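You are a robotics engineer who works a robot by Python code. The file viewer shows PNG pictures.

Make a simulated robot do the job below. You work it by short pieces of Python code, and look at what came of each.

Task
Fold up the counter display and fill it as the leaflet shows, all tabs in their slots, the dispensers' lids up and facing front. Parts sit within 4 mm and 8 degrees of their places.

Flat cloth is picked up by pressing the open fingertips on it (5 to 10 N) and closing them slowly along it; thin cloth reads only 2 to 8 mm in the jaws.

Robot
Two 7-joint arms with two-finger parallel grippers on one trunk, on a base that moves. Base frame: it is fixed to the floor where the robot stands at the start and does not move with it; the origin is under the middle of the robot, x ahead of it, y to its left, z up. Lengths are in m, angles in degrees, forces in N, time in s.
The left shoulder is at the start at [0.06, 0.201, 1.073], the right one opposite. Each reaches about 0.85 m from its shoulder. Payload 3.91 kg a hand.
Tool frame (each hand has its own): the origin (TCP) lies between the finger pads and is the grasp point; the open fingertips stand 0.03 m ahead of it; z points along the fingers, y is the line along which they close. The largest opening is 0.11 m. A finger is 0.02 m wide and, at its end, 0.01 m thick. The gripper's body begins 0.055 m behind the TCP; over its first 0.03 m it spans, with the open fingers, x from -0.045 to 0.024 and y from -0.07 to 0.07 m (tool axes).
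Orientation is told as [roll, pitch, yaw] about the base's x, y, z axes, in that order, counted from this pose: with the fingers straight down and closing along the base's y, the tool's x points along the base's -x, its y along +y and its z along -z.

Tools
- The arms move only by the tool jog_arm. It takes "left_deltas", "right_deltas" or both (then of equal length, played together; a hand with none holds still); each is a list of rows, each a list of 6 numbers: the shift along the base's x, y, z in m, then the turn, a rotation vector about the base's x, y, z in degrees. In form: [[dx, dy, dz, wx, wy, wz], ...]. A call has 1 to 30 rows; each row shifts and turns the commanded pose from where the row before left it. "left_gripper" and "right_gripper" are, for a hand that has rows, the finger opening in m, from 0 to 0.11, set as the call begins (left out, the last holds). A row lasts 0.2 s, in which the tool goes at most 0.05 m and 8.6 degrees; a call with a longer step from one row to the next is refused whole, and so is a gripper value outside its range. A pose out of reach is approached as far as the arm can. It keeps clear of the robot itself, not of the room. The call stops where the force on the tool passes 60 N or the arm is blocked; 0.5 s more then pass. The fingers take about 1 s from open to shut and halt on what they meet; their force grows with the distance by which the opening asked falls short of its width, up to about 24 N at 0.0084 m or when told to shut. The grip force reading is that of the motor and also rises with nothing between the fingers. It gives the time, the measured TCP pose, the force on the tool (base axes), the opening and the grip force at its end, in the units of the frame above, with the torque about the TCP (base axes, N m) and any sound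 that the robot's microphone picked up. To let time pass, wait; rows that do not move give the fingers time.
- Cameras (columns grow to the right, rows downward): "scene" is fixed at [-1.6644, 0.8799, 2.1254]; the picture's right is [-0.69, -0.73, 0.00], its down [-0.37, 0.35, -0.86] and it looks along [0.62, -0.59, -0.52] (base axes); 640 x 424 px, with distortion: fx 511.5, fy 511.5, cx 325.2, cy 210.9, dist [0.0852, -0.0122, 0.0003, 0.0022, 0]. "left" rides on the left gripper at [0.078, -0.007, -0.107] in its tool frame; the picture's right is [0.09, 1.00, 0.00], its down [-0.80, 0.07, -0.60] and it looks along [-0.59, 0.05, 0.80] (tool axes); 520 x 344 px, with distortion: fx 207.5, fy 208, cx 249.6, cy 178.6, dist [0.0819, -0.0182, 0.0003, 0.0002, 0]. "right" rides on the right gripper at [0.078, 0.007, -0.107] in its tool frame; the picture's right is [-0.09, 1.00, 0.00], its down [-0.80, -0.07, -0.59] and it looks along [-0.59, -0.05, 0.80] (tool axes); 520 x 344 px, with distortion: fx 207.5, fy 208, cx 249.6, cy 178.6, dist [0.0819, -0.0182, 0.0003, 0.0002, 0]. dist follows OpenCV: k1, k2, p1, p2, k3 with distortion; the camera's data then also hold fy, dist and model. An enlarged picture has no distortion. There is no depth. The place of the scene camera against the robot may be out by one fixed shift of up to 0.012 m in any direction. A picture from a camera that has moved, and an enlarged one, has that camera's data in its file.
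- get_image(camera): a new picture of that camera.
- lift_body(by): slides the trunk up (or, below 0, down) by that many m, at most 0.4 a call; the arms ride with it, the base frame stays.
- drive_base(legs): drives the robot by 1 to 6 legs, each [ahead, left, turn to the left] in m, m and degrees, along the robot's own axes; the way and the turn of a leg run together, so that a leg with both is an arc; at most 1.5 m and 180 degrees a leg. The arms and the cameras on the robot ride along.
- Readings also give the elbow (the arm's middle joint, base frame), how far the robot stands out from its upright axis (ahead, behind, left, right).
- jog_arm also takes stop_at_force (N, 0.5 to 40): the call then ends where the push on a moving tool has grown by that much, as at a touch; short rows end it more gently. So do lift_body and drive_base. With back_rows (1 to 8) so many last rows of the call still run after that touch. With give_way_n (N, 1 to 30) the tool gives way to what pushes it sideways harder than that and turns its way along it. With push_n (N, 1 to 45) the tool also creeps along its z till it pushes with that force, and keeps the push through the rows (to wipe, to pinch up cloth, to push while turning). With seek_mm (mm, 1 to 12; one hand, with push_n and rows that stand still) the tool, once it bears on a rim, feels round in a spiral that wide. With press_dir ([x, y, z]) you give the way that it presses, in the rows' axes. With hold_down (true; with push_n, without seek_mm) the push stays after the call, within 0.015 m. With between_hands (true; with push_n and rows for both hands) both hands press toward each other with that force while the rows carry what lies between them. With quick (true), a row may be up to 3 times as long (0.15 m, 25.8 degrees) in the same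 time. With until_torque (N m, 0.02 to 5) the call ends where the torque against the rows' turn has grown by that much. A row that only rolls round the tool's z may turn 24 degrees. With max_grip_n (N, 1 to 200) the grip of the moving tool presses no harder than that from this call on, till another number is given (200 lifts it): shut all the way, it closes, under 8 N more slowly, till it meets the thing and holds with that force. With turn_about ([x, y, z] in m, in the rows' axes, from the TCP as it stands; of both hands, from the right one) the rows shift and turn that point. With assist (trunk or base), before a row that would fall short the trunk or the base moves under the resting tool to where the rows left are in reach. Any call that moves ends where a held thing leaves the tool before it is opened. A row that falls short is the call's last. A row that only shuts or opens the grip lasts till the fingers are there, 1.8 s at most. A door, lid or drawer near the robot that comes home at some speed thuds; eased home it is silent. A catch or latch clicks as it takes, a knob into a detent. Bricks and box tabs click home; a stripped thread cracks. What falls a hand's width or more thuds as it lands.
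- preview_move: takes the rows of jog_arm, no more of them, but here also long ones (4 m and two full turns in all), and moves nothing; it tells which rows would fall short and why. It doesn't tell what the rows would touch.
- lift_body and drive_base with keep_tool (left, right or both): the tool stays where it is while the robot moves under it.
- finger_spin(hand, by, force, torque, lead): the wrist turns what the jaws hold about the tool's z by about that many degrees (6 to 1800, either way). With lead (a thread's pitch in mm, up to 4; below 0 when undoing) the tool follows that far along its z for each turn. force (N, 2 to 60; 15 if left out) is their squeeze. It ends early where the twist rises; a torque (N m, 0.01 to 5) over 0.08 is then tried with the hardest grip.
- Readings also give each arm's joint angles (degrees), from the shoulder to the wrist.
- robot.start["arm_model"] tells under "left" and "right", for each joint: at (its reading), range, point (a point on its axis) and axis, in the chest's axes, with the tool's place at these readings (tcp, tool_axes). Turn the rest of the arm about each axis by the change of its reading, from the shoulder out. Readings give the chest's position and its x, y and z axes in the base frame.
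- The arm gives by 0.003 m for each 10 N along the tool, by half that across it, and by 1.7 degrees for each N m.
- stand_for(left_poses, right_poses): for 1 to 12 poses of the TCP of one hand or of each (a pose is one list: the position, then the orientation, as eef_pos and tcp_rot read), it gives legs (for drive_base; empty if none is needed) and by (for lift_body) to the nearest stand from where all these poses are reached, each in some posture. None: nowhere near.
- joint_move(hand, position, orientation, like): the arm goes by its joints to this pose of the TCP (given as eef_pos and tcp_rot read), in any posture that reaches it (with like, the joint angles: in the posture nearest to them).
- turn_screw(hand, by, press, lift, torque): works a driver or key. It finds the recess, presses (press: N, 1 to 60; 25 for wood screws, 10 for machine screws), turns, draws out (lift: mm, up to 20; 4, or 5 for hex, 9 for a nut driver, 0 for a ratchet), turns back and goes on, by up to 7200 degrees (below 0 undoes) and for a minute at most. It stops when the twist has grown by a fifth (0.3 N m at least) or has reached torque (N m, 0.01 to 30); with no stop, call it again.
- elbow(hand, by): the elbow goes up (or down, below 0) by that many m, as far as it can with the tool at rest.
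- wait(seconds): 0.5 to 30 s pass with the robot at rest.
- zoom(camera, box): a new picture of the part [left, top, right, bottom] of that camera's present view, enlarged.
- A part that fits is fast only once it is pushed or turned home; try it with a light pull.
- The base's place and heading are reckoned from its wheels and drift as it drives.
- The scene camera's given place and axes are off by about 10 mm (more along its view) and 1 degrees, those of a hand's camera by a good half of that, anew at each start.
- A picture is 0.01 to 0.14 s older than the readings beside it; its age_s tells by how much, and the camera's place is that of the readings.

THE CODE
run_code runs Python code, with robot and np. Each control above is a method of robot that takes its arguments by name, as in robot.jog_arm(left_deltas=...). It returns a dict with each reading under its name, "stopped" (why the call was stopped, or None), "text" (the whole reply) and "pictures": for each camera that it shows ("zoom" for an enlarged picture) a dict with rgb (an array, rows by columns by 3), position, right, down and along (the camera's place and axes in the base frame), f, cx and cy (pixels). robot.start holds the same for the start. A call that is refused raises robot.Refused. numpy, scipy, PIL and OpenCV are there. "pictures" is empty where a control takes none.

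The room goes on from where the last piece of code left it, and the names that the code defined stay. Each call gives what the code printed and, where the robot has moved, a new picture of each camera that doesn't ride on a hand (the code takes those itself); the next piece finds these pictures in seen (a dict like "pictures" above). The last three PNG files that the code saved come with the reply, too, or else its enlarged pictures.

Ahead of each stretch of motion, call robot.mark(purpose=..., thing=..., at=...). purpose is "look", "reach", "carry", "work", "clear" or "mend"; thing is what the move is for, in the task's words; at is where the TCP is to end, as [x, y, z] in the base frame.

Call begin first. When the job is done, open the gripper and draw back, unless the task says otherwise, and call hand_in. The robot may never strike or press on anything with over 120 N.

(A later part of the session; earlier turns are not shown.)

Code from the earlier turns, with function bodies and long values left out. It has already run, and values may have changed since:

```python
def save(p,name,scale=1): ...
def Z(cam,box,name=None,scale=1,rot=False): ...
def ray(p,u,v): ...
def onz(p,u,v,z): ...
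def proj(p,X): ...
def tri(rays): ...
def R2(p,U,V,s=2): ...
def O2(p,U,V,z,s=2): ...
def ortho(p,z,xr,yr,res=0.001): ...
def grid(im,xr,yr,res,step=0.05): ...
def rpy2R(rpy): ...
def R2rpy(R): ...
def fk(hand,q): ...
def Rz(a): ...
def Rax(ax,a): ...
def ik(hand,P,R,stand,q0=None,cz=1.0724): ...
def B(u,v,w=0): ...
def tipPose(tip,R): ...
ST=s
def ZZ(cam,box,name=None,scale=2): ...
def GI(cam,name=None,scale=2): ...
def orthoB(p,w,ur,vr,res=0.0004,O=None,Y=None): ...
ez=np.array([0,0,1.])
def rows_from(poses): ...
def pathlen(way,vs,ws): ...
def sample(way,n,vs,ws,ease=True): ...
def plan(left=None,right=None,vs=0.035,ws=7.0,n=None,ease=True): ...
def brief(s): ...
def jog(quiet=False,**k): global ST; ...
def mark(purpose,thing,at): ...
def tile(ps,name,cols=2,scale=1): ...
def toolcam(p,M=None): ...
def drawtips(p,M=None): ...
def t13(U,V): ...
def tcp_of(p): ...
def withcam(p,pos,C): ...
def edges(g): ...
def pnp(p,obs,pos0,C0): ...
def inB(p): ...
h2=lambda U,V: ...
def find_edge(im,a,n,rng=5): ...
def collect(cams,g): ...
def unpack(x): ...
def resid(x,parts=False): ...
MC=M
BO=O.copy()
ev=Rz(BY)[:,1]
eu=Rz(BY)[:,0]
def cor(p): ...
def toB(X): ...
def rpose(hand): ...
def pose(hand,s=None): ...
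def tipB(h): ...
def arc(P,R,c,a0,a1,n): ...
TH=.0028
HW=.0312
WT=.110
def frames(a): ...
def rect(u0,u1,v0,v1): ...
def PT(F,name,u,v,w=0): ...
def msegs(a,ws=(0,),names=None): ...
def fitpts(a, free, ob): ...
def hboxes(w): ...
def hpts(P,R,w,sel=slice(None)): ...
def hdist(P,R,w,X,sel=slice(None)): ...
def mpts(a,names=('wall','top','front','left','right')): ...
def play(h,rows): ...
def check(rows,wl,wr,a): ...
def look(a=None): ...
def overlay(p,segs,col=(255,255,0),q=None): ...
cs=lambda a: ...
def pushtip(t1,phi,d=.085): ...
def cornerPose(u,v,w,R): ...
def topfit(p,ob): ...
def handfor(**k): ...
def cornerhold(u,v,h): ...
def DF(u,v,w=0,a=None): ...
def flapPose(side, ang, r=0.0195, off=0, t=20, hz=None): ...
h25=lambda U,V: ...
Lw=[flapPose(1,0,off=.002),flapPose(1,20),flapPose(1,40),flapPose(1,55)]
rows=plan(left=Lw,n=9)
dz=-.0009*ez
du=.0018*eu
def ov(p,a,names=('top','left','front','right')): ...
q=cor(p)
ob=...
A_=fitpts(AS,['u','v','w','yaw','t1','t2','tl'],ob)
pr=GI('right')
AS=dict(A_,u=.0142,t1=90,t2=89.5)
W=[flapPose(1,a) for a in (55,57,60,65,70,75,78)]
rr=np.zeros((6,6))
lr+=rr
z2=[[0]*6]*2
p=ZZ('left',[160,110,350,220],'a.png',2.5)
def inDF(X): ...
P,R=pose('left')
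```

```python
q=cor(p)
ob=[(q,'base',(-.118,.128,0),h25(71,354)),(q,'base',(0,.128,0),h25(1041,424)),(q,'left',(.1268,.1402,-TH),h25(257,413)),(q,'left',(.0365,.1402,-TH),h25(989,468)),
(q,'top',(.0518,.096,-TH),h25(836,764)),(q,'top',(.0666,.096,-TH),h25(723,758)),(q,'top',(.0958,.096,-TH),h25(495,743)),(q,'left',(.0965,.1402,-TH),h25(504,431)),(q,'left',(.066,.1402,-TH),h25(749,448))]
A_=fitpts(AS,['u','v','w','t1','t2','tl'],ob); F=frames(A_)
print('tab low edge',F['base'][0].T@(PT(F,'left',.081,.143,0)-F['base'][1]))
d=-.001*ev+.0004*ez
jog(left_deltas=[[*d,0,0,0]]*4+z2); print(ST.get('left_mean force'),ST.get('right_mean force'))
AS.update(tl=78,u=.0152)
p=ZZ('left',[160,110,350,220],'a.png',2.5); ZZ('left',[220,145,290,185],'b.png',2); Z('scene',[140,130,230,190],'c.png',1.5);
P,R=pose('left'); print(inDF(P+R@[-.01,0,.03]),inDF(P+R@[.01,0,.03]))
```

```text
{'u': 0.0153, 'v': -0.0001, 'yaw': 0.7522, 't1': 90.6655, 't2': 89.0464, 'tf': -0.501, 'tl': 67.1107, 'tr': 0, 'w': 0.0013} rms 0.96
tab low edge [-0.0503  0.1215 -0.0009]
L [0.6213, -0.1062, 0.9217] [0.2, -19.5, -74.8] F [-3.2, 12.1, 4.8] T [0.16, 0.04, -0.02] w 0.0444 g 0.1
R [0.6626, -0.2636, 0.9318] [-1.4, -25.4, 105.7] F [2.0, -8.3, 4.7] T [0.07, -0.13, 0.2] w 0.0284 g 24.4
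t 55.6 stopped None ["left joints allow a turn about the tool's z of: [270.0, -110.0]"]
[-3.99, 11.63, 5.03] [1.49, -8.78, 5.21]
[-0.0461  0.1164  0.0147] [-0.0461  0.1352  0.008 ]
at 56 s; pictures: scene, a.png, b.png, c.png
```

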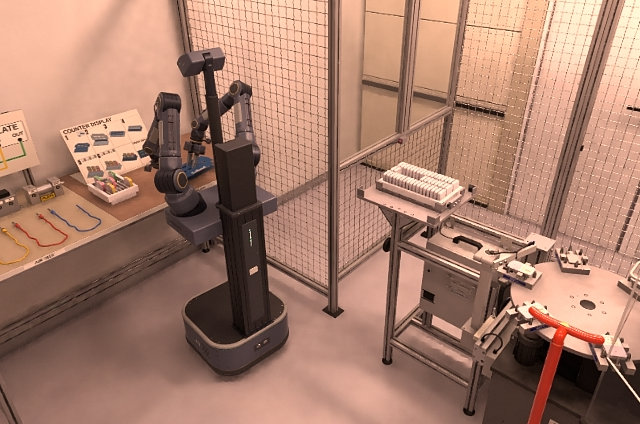

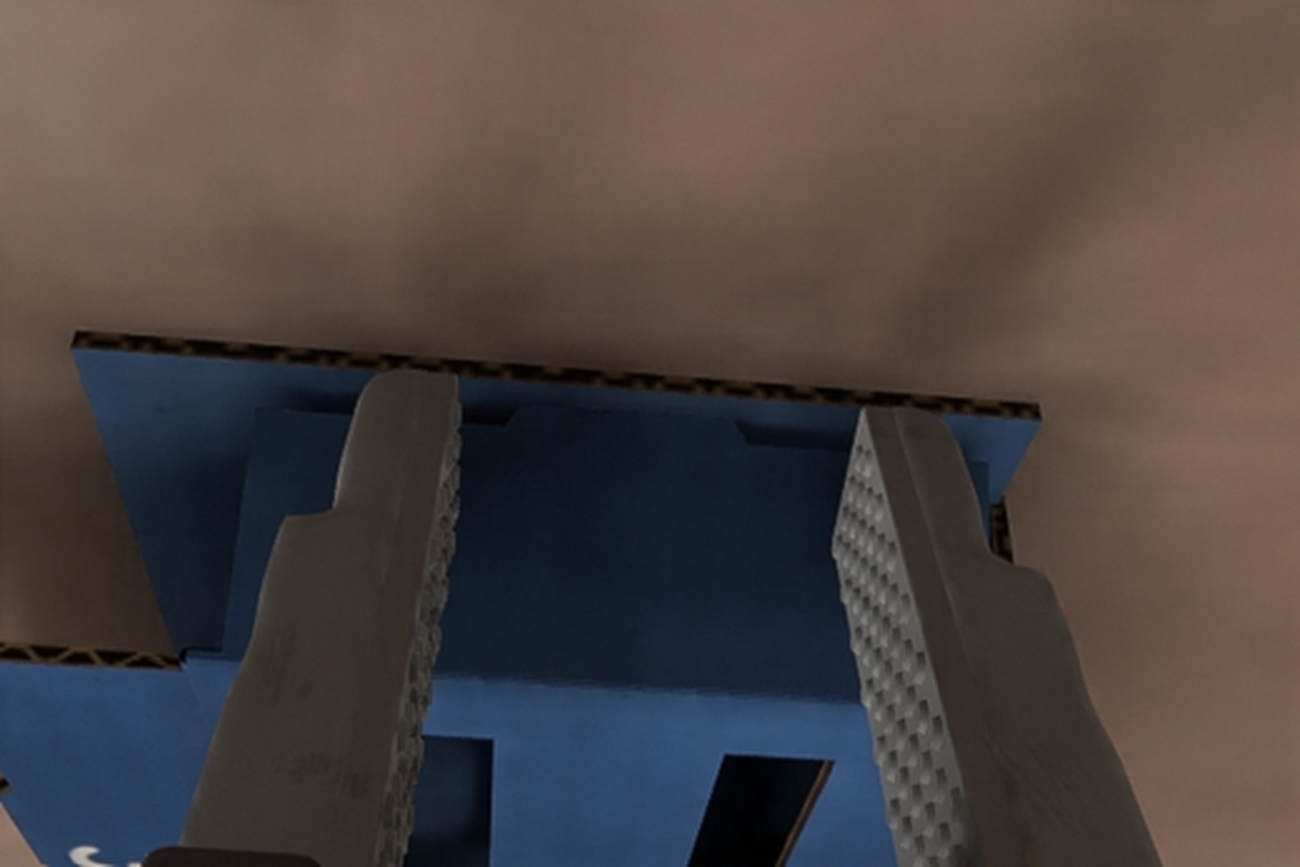

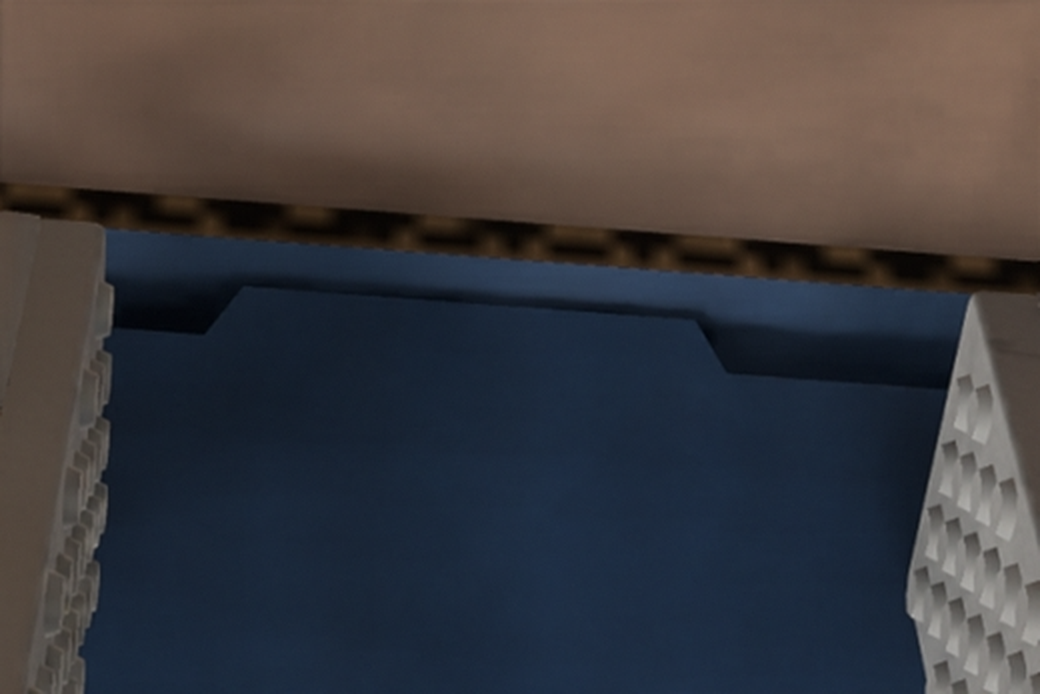

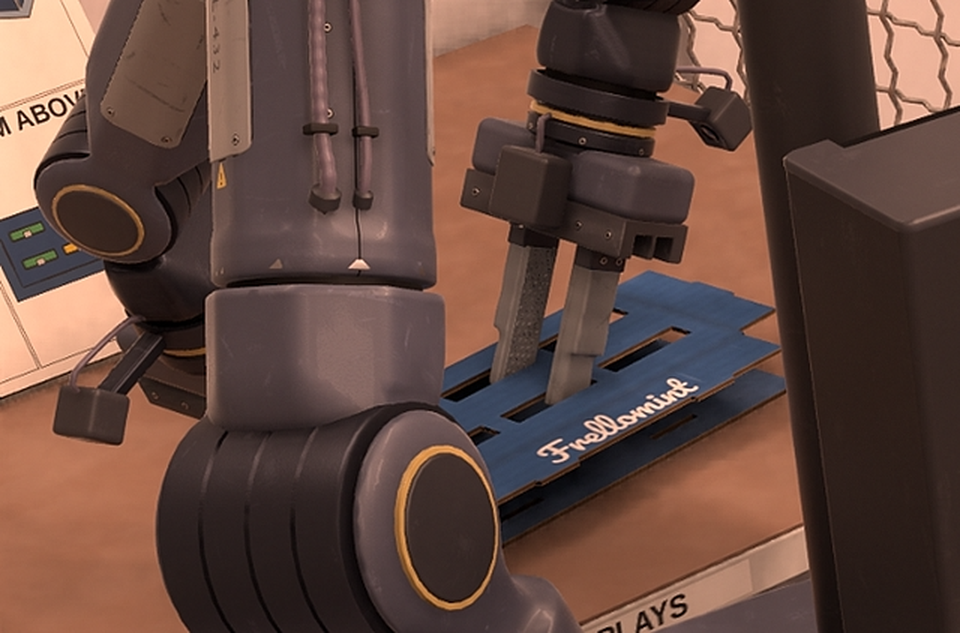

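```python
AS=dict(A_,u=.016,v=-.001,w=.0005,t1=90,t2=89.7,tl=70)
def H2pt(): return PT(frames(AS),'top',HW,0,-TH/2)
def flapPose(side,ang,r=.0195,off=0,t=20,uc=.0812):
    F=frames(AS); Rt=F['top'][0]; up=-Rt[:,2]; o=side*Rt[:,1]
    zt=-o*cs(t)[1]-up*cs(t)[0]; xt=o*cs(t)[0]-up*cs(t)[1]; R=np.array([xt,np.cross(zt,xt),zt]).T
    c=PT(F,'top',uc,side*WT,-TH/2)
    d=o*cs(ang)[0]-up*cs(ang)[1]; n=o*cs(ang)[1]+up*cs(ang)[0]
    return tipPose(c+r*d+(TH/2+off)*n+.01*R[:,0],R)
c=H2pt()
rr=np.array(rows_from(arc(*pose('right'),c,0,-10,5))); lr=np.array(rows_from(arc(*pose('left'),c,0,-10,5)))
mark('work','counter display left flap (fold down)',pose('left')[0]+lr[:,:3].sum(0))
jog(left_deltas=lr.tolist()+z2,right_deltas=rr.tolist()+z2); print(ST.get('left_mean force'),ST.get('right_mean force'))
AS.update(t2=79.7,tl=76)
def inTop(X):
    R_,t_=frames(AS)['top']; return R_.T@(X-t_)
P,R=pose('left'); print(inTop(P+R@[-.01,0,.03]))
p=ZZ('left',[160,110,350,220],'a.png',2.5); tile([ov(p,AS)],'b.png',1,2.5)
```

```text
L [0.6241, -0.1082, 0.928] [-10.5, -19.6, -71.3] F [-1.0, 4.7, 0.6] T [0.07, 0.02, -0.05] w 0.0444 g 0.1
R [0.6672, -0.2624, 0.9402] [9.7, -25.0, 100.9] F [1.3, -5.8, 6.2] T [-0.05, -0.31, 0.05] w 0.0284 g 23.5
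t 57.1 stopped None ["left joints allow a turn about the tool's z of: [270.0, -110.0]", "right joints allow a turn about the tool's z of: [310.0, -130.0]"]
[-0.85, 4.72, 1.45] [0.43, -6.34, 6.21]
[0.0792 0.1149 0.0151]
at 57 s; pictures: scene, a.png, b.png
```

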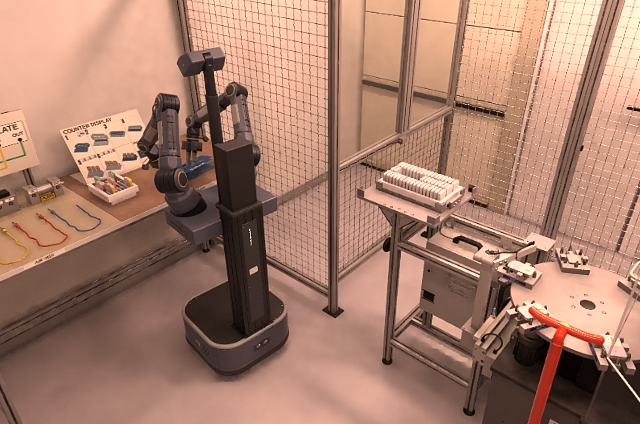

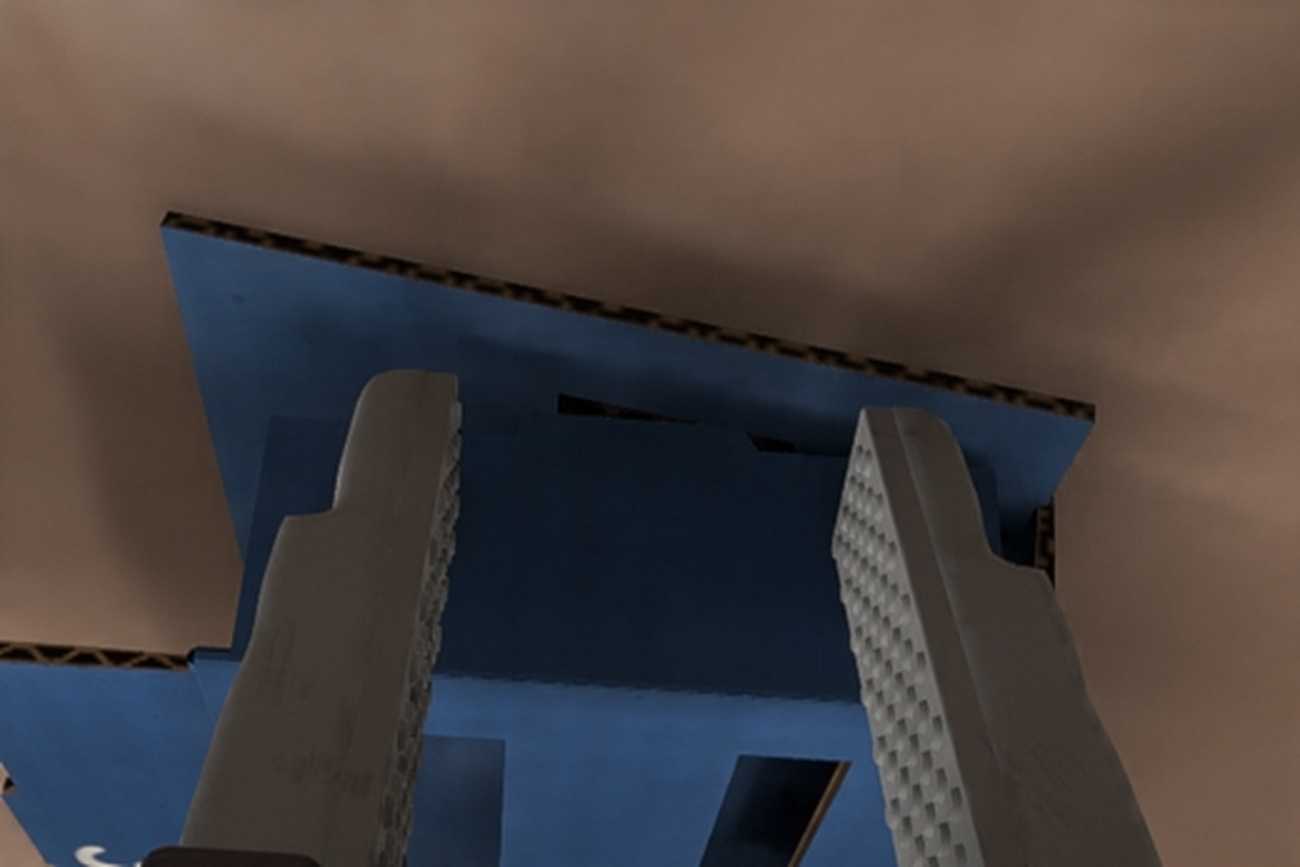

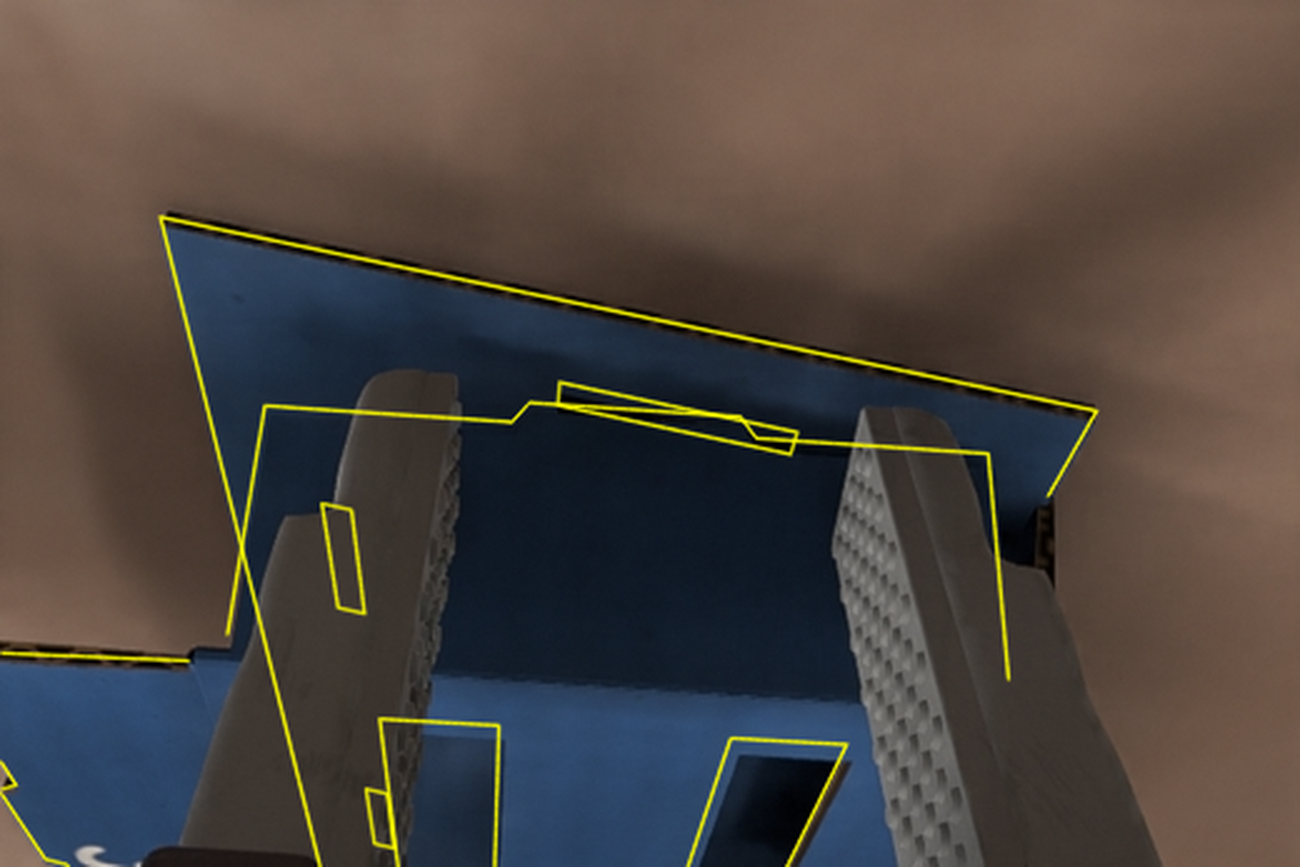

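```python
AS.update(v=-.002,w=.001)
Lw=[flapPose(1,92,t=25,r=.018),flapPose(1,106,t=30),flapPose(1,120,t=34)]
print([round(hpts(*w_,.045)[:,2].min()-BO[2],4) for w_ in Lw],toB(Lw[-1][0]+Lw[-1][1]@MC['left'][0]))
rows=plan(left=Lw,n=6); rows['left_deltas']+=z2
mark('work','counter display left flap (crease it)',Lw[-1][0])
jog(**rows); print(ST.get('left_mean force'),ST.get('right_mean force'))
P,R=pose('left'); print(inTop(P+R@[-.01,0,.03]))
pA=ZZ('left',[160,110,350,220]); tile([ov(pA,dict(AS,tl=118))],'a.png',1,2.5)
d=flapPose(1,85,t=34)[0]-Lw[-1][0]
jog(left_deltas=[[*(d/4),0,0,0]]*4+z2); print(ST.get('left_mean force'),ST.get('right_mean force'))
P,R=pose('left'); print(inTop(P+R@[-.01,0,.03]))
def bright(p,g=.6): 
    q=dict(p); q['rgb']=(255*(np.asarray(p['rgb'])/255.)**g).astype(np.uint8); return q
p=ZZ('left',[160,110,350,220]); tile([bright(p)],'b.png',1,2.5); tile([ov(p,dict(AS,tl=85))],'c.png',1,2.5)
```

```text
[np.float64(0.0079), np.float64(0.0053), np.float64(0.0056)] [-0.0418  0.2629  0.0836]
L [0.6232, -0.1188, 0.9219] [-12.4, -33.1, -68.2] F [-1.6, 2.5, -2.3] T [0.11, 0.02, -0.06] w 0.0444 g 0.0
R [0.6674, -0.2614, 0.94] [9.9, -24.9, 100.8] F [0.7, -5.2, 7.3] T [-0.07, -0.19, 0.0] w 0.0284 g 23.7
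t 58.9 stopped None ["left joints allow a turn about the tool's z of: [270.0, -110.0]"]
[-1.06, 3.44, -2.12] [1.59, -4.93, 6.88]
[0.0815 0.1001 0.0181]
L [0.6187, -0.1077, 0.9209] [-12.4, -33.4, -68.1] F [0.7, 2.4, 0.1] T [0.04, 0.01, -0.01] w 0.0444 g 0.1
R [0.6673, -0.2611, 0.9399] [9.8, -24.9, 100.8] F [0.9, -5.2, 7.0] T [-0.08, -0.25, -0.03] w 0.0284 g 23.6
t 60.2 stopped None ["left joints allow a turn about the tool's z of: [270.0, -120.0]"]
[-0.32, 1.99, 0.05] [0.54, -4.34, 6.44]
[0.0828 0.1115 0.0178]
at 60 s; pictures: scene, a.png, b.png, c.png
```

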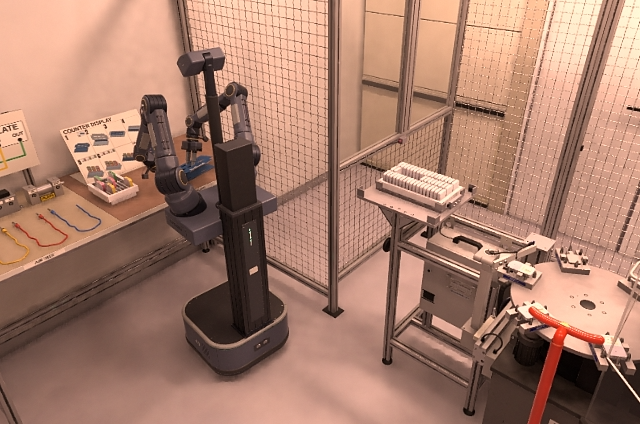

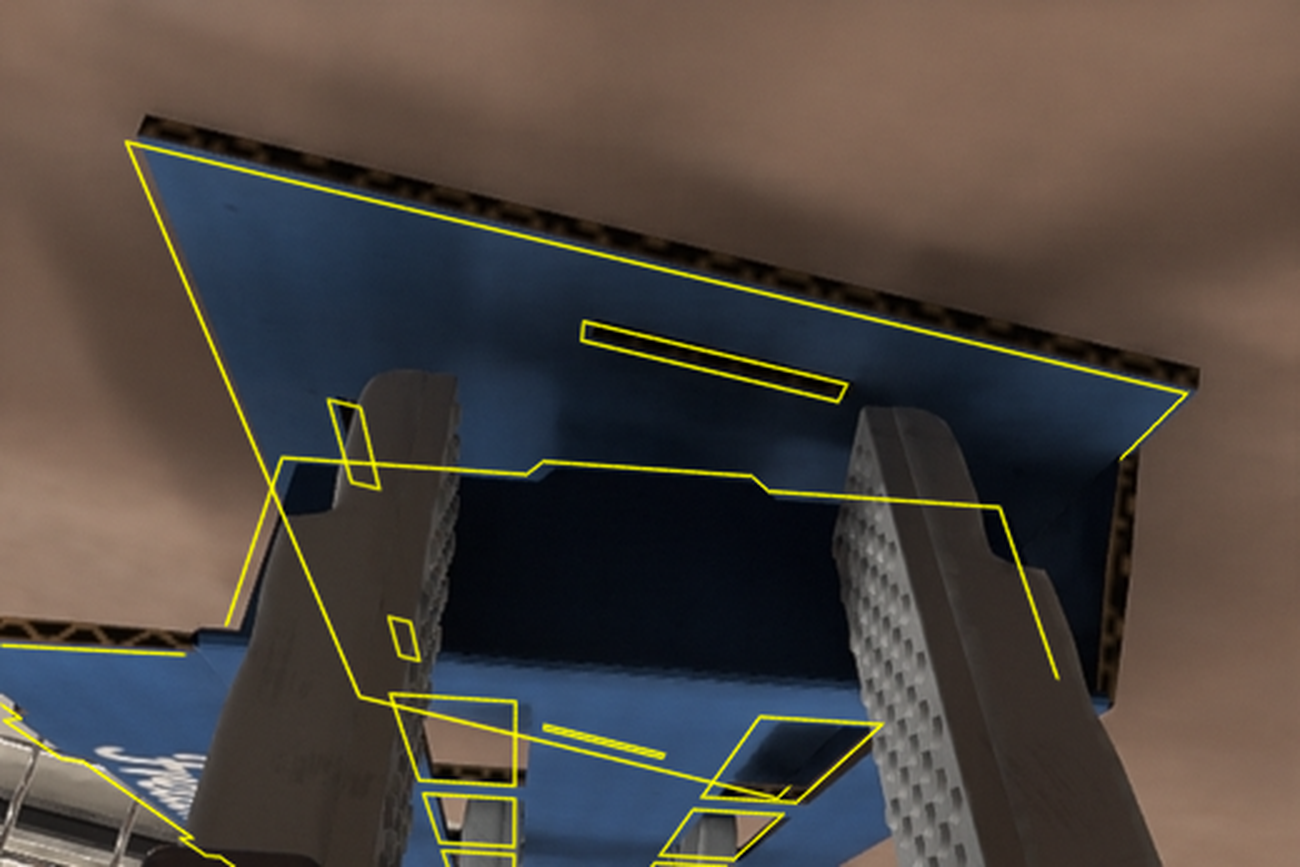

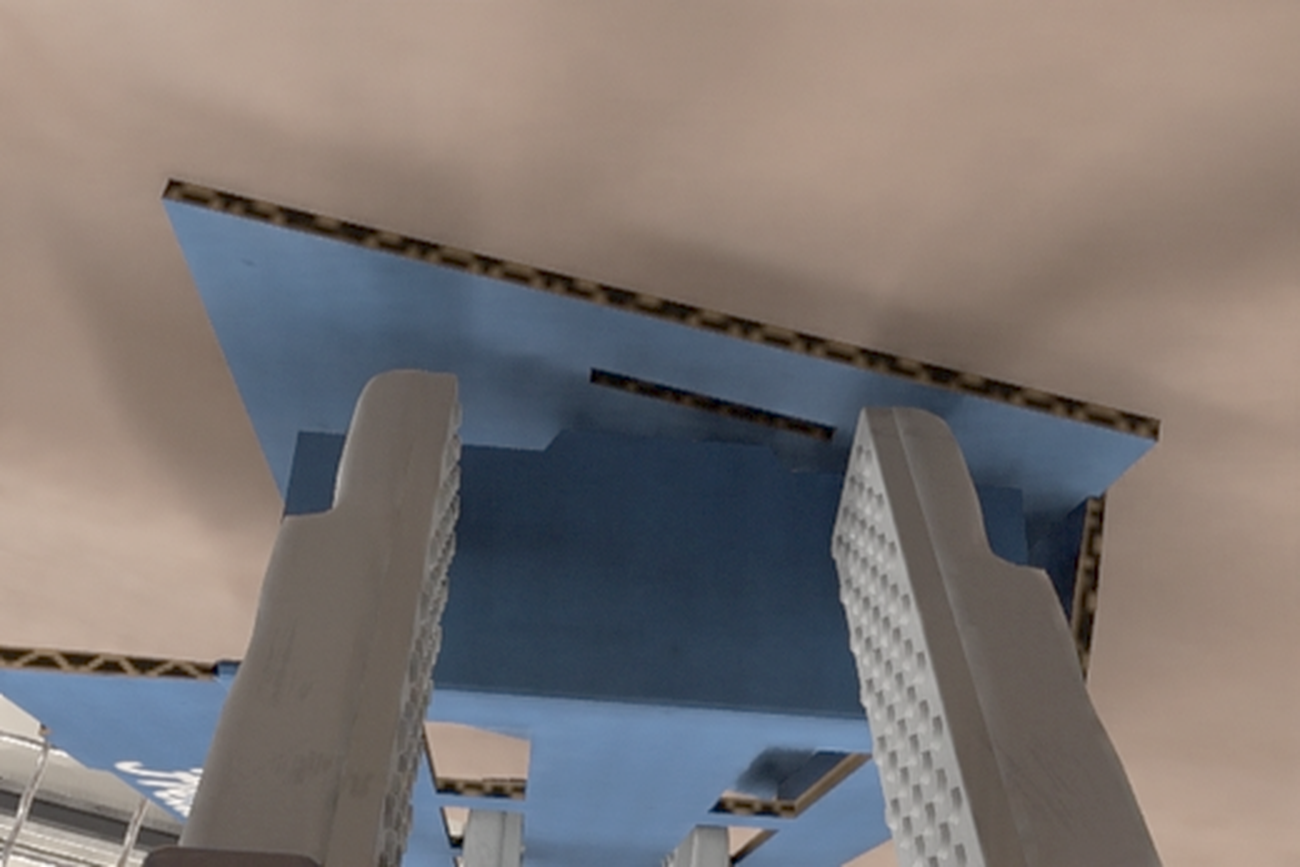

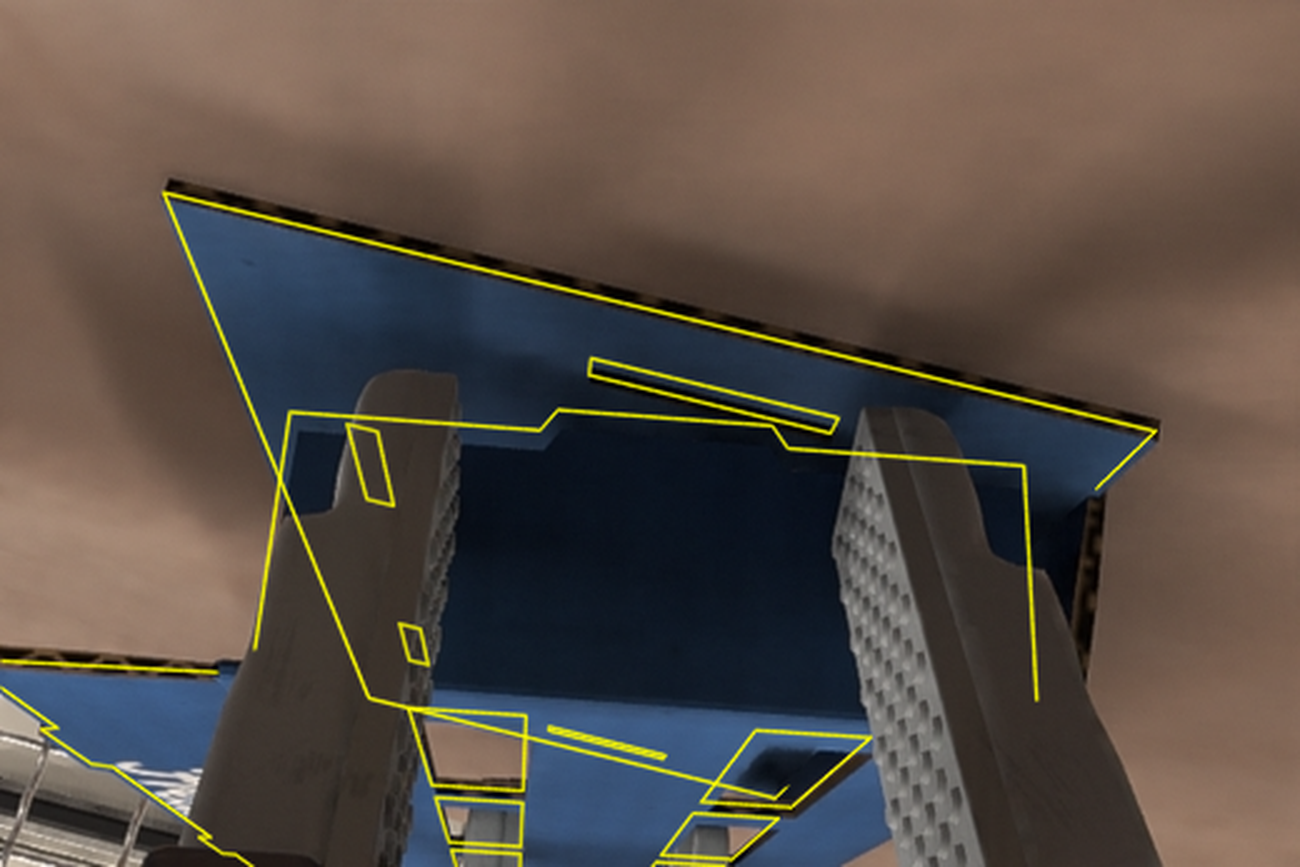

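```python
q=cor(p)
ob=[(q,'base',(-.118,.128,0),h25(162,198)),(q,'base',(0,.128,0),h25(1159,442)),(q,'left',(.1268,.1402,-TH),h25(297,431)),(q,'left',(.0365,.1402,-TH),h25(1022,490)),
(q,'top',(.0958,.096,-TH),h25(530,736)),(q,'top',(.0958,.04,-TH),h25(524,799)),(q,'top',(.0666,.04,-TH),h25(708,811)),(q,'top',(.0518,.04,-TH),h25(799,817)),(q,'left',(.0965,.1402,-TH),h25(545,450)),(q,'base',(-.066,.1123,0),h25(592,367)),(q,'base',(-.066,.1075,0),h25(590,383)),(q,'base',(-.034,.1123,0),h25(838,427))]
AS=fitpts(AS,['u','v','w','t1','t2','tl'],ob)
Lw=[flapPose(1,90,t=15,r=.0225),flapPose(1,90,t=0,r=.0245)]
mark('work','counter display left tab (into its slot)',Lw[-1][0]-.009*ez)
rows=plan(left=Lw,n=7,ws=6)
c=H2pt(); da=175.0-AS['t1']-AS['t2']; du=HW*np.radians(AS['t1']-90)*eu
rr=np.array(rows_from(arc(*pose('right'),c,0,da,4))); lr=np.array(rows_from(arc(*Lw[-1],c,0,da,4))); rr[:,:3]+=du/4; lr[:,:3]+=du/4
jog(left_deltas=rows['left_deltas']+lr.tolist()+z2,right_deltas=[[0]*6]*len(rows['left_deltas'])+rr.tolist()+z2); print(ST.get('left_mean force'),ST.get('right_mean force'))
AS.update(t1=90,t2=85,tl=90)
P,R=pose('left'); print(inTop(P+R@[-.01,0,.03]))
p=ZZ('left',[160,100,350,210]); tile([bright(p)],'a.png',1,2.5); tile([ov(p,AS)],'b.png',1,2.5); tile([bright(ZZ('left',[220,140,290,185]))],'c.png',1,2)
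```

```text
{'u': 0.0164, 'v': -0.0012, 'yaw': 0.7522, 't1': 88.6755, 't2': 80.9786, 'tf': -0.501, 'tl': 91.9534, 'tr': 0, 'w': 0.0026} rms 0.92
L [0.6254, -0.1215, 0.9239] [-5.1, -0.1, -74.8] F [-0.3, 2.7, 0.1] T [0.02, 0.05, -0.06] w 0.0448 g 0.3
R [0.6636, -0.2614, 0.9364] [3.8, -25.3, 103.4] F [0.5, -2.9, 5.6] T [0.14, -0.22, 0.05] w 0.0284 g 23.9
t 62.9 stopped None ["left joints allow a turn about the tool's z of: [280.0, -90.0]", "right joints allow a turn about the tool's z of: [300.0, -120.0]"]
[-1.32, 3.19, 1.28] [0.13, -3.42, 3.89]
[0.0794 0.1109 0.0231]
at 63 s; pictures: scene, a.png, b.png, c.png
```

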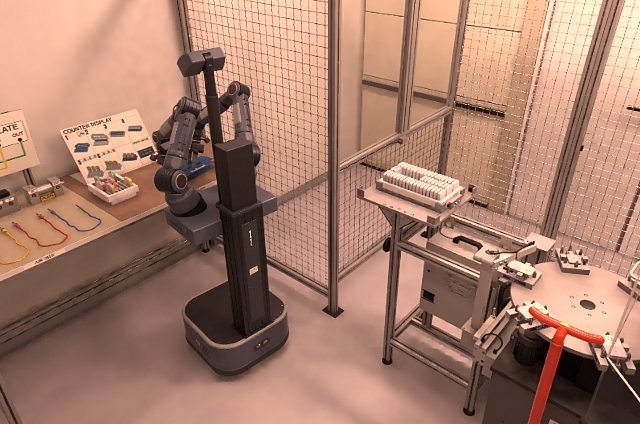

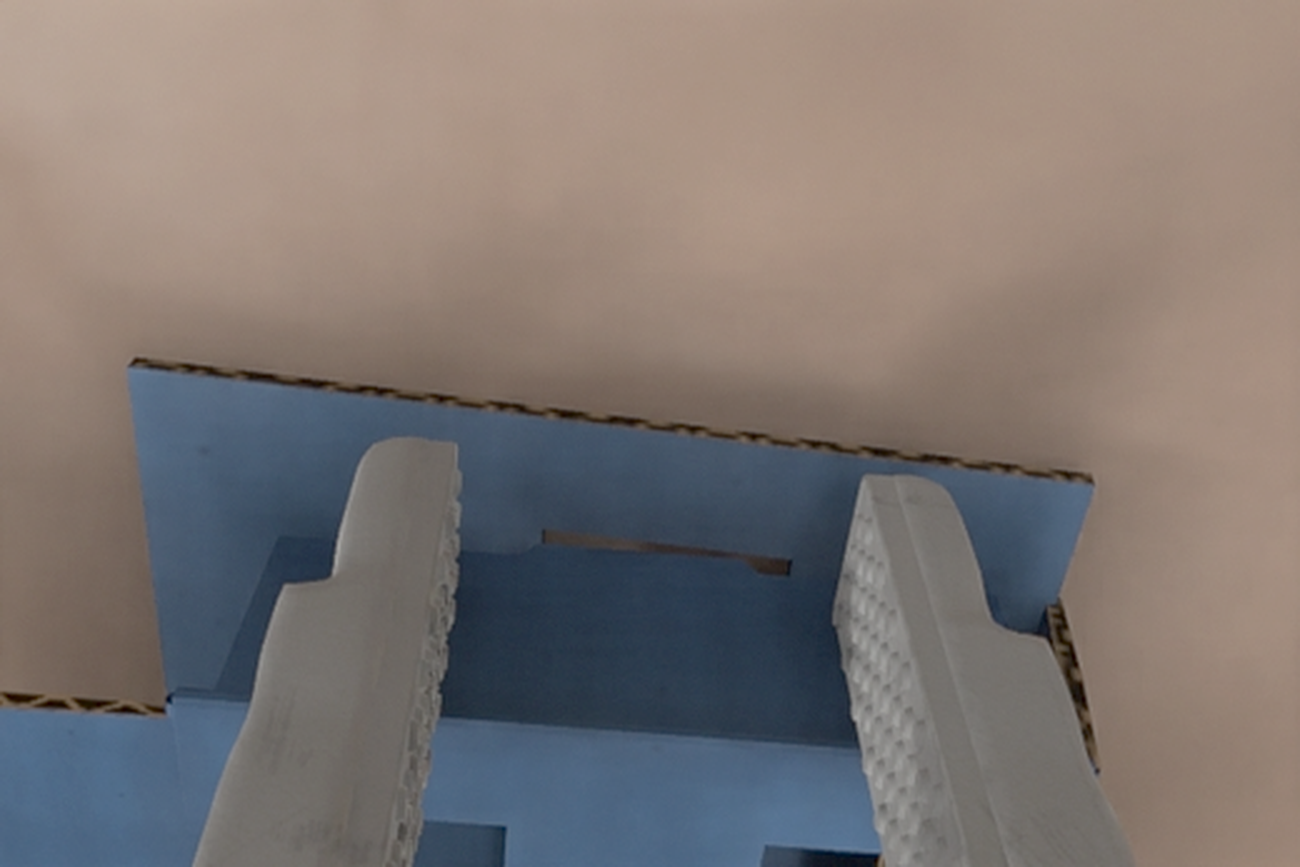

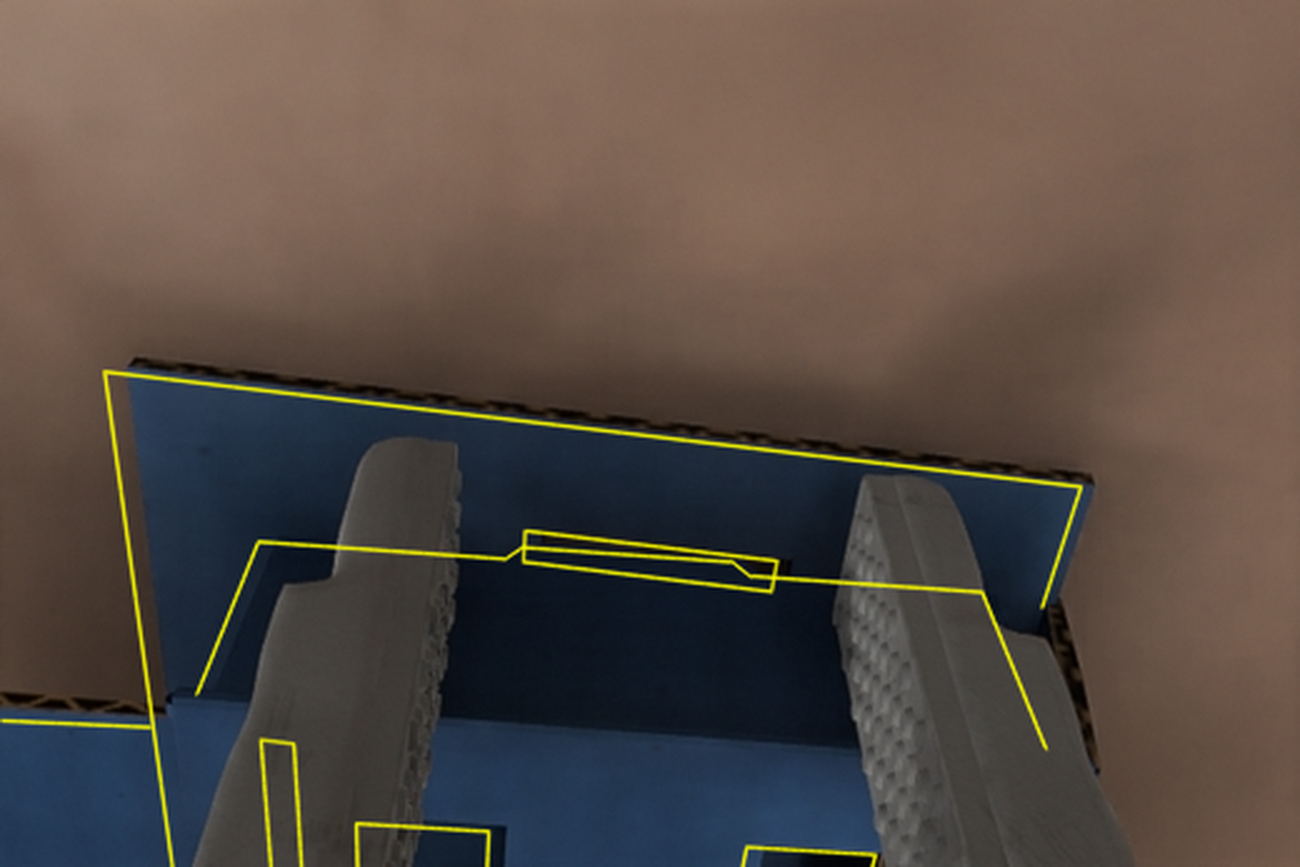

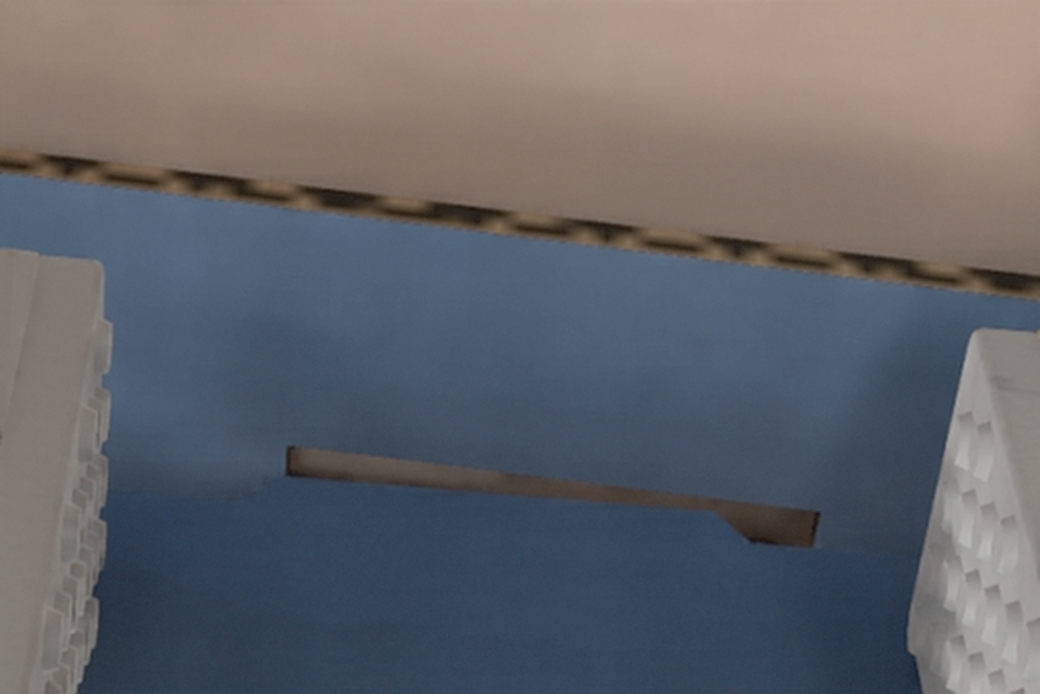

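```python
AS.update(u=.0175,w=.0012)
c=H2pt(); du=.0005*eu
rr=np.array(rows_from(arc(*pose('right'),c,0,5.5,5))); lr=np.array(rows_from(arc(*pose('left'),c,0,5.5,5))); rr[0,:3]+=du; lr[0,:3]+=du
jog(left_deltas=lr.tolist()+z2,right_deltas=rr.tolist()+z2); print(ST.get('left_mean force'),ST.get('right_mean force'))
AS.update(t1=90,t2=90,tl=90)
P,R=pose('left'); print(inTop(P+R@[-.01,0,.03]))
p=ZZ('left',[160,100,350,210]); tile([bright(p)],'a.png',1,2.5); tile([ov(p,AS)],'b.png',1,2.5); tile([bright(ZZ('left',[220,145,290,190]))],'c.png',1,2)
```

```text
L [0.6241, -0.1215, 0.9197] [0.5, 0.0, -75.0] F [-1.2, 2.4, 2.2] T [-0.01, 0.02, -0.06] w 0.0445 g 0.1
R [0.6614, -0.2631, 0.932] [-1.4, -25.4, 105.6] F [1.9, -2.0, 9.2] T [-0.1, 0.25, 0.03] w 0.0284 g 24.0
t 64.4 stopped None ["left joints allow a turn about the tool's z of: [280.0, -90.0]", "right joints allow a turn about the tool's z of: [310.0, -120.0]", 'heard: click']
[-1.01, 2.02, 1.05] [2.91, -2.71, 9.69]
[0.081  0.1109 0.0213]
at 64 s; pictures: scene, a.png, b.png, c.png
```

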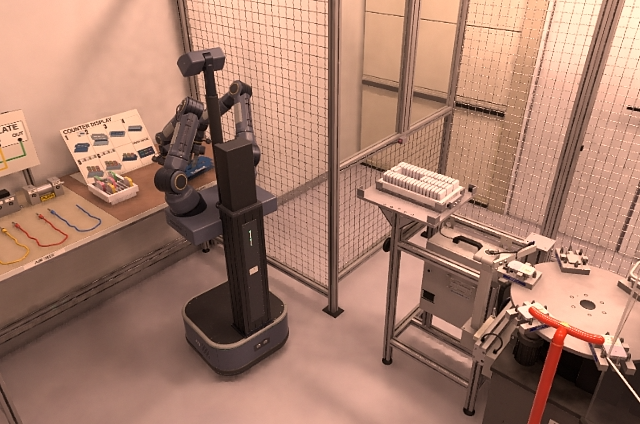

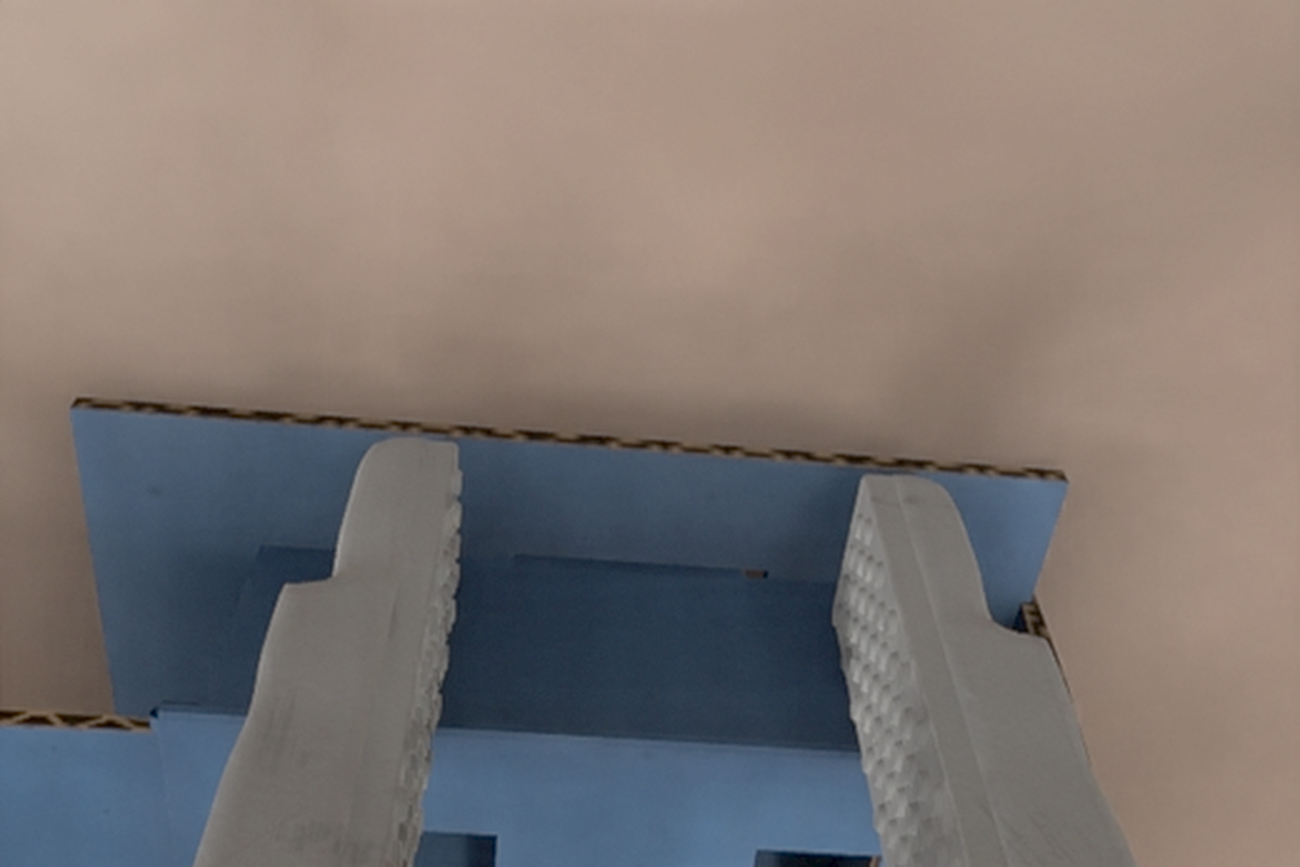

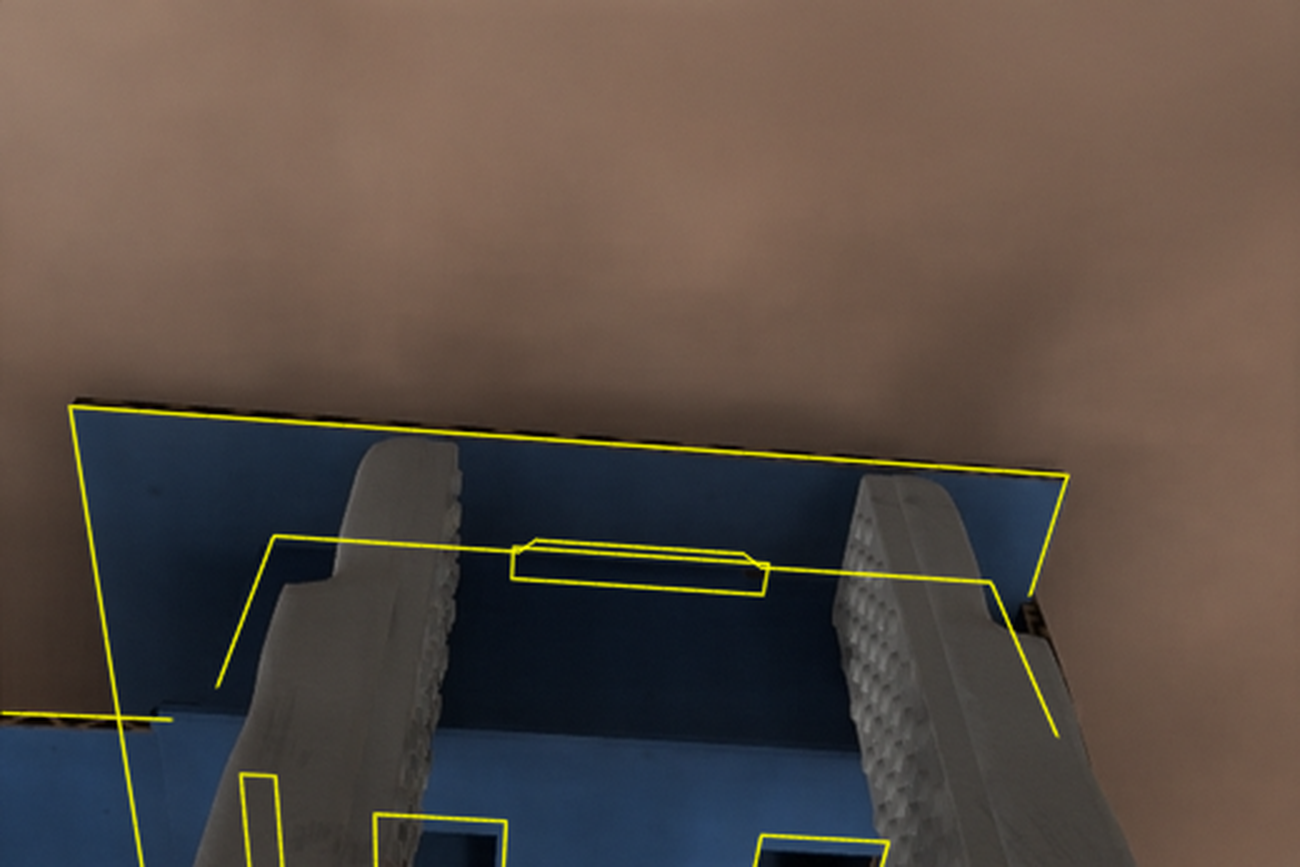

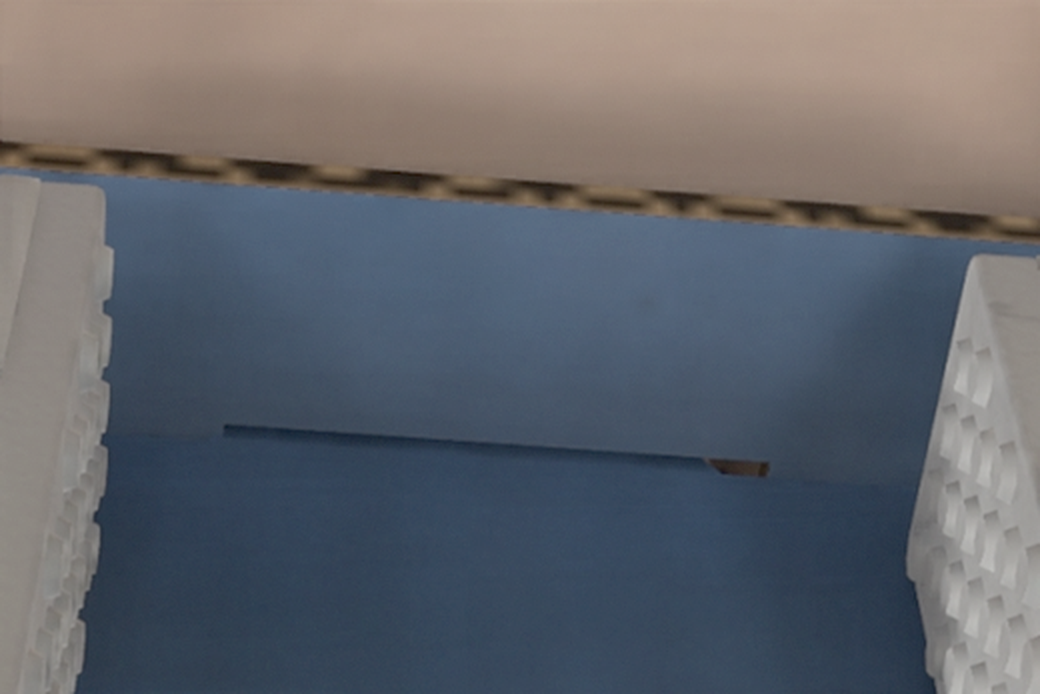

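```python
mark('work','counter display left tab (light pull)',pose('right')[0]+.002*ez)
d=.0025*ez+.0004*eu
jog(right_deltas=[[*d,0,0,0]]*2+z2); print(ST.get('left_mean force'),ST.get('right_mean force'))
p=ZZ('left',[160,100,350,210]); tile([bright(p)],'a.png',1,2.5);  tile([bright(ZZ('left',[220,145,290,190]))],'b.png',1,2); Z('scene',[160,145,220,185],'c.png',1.5);
```

```text
L [0.6241, -0.1213, 0.9199] [0.6, -0.1, -75.0] F [-1.2, 3.4, 1.4] T [-0.02, -0.02, 0.0] w 0.0444 g 0.7
R [0.6619, -0.2616, 0.9332] [-1.8, -25.1, 105.7] F [0.0, -3.0, -2.5] T [-0.19, -0.03, -0.02] w 0.0284 g 24.2
t 65.3 stopped None ["right joints allow a turn about the tool's z of: [310.0, -120.0]"]
[-1.0, 2.68, 1.59] [0.59, -3.24, -1.59]
at 65 s; pictures: scene, a.png, b.png, c.png
```

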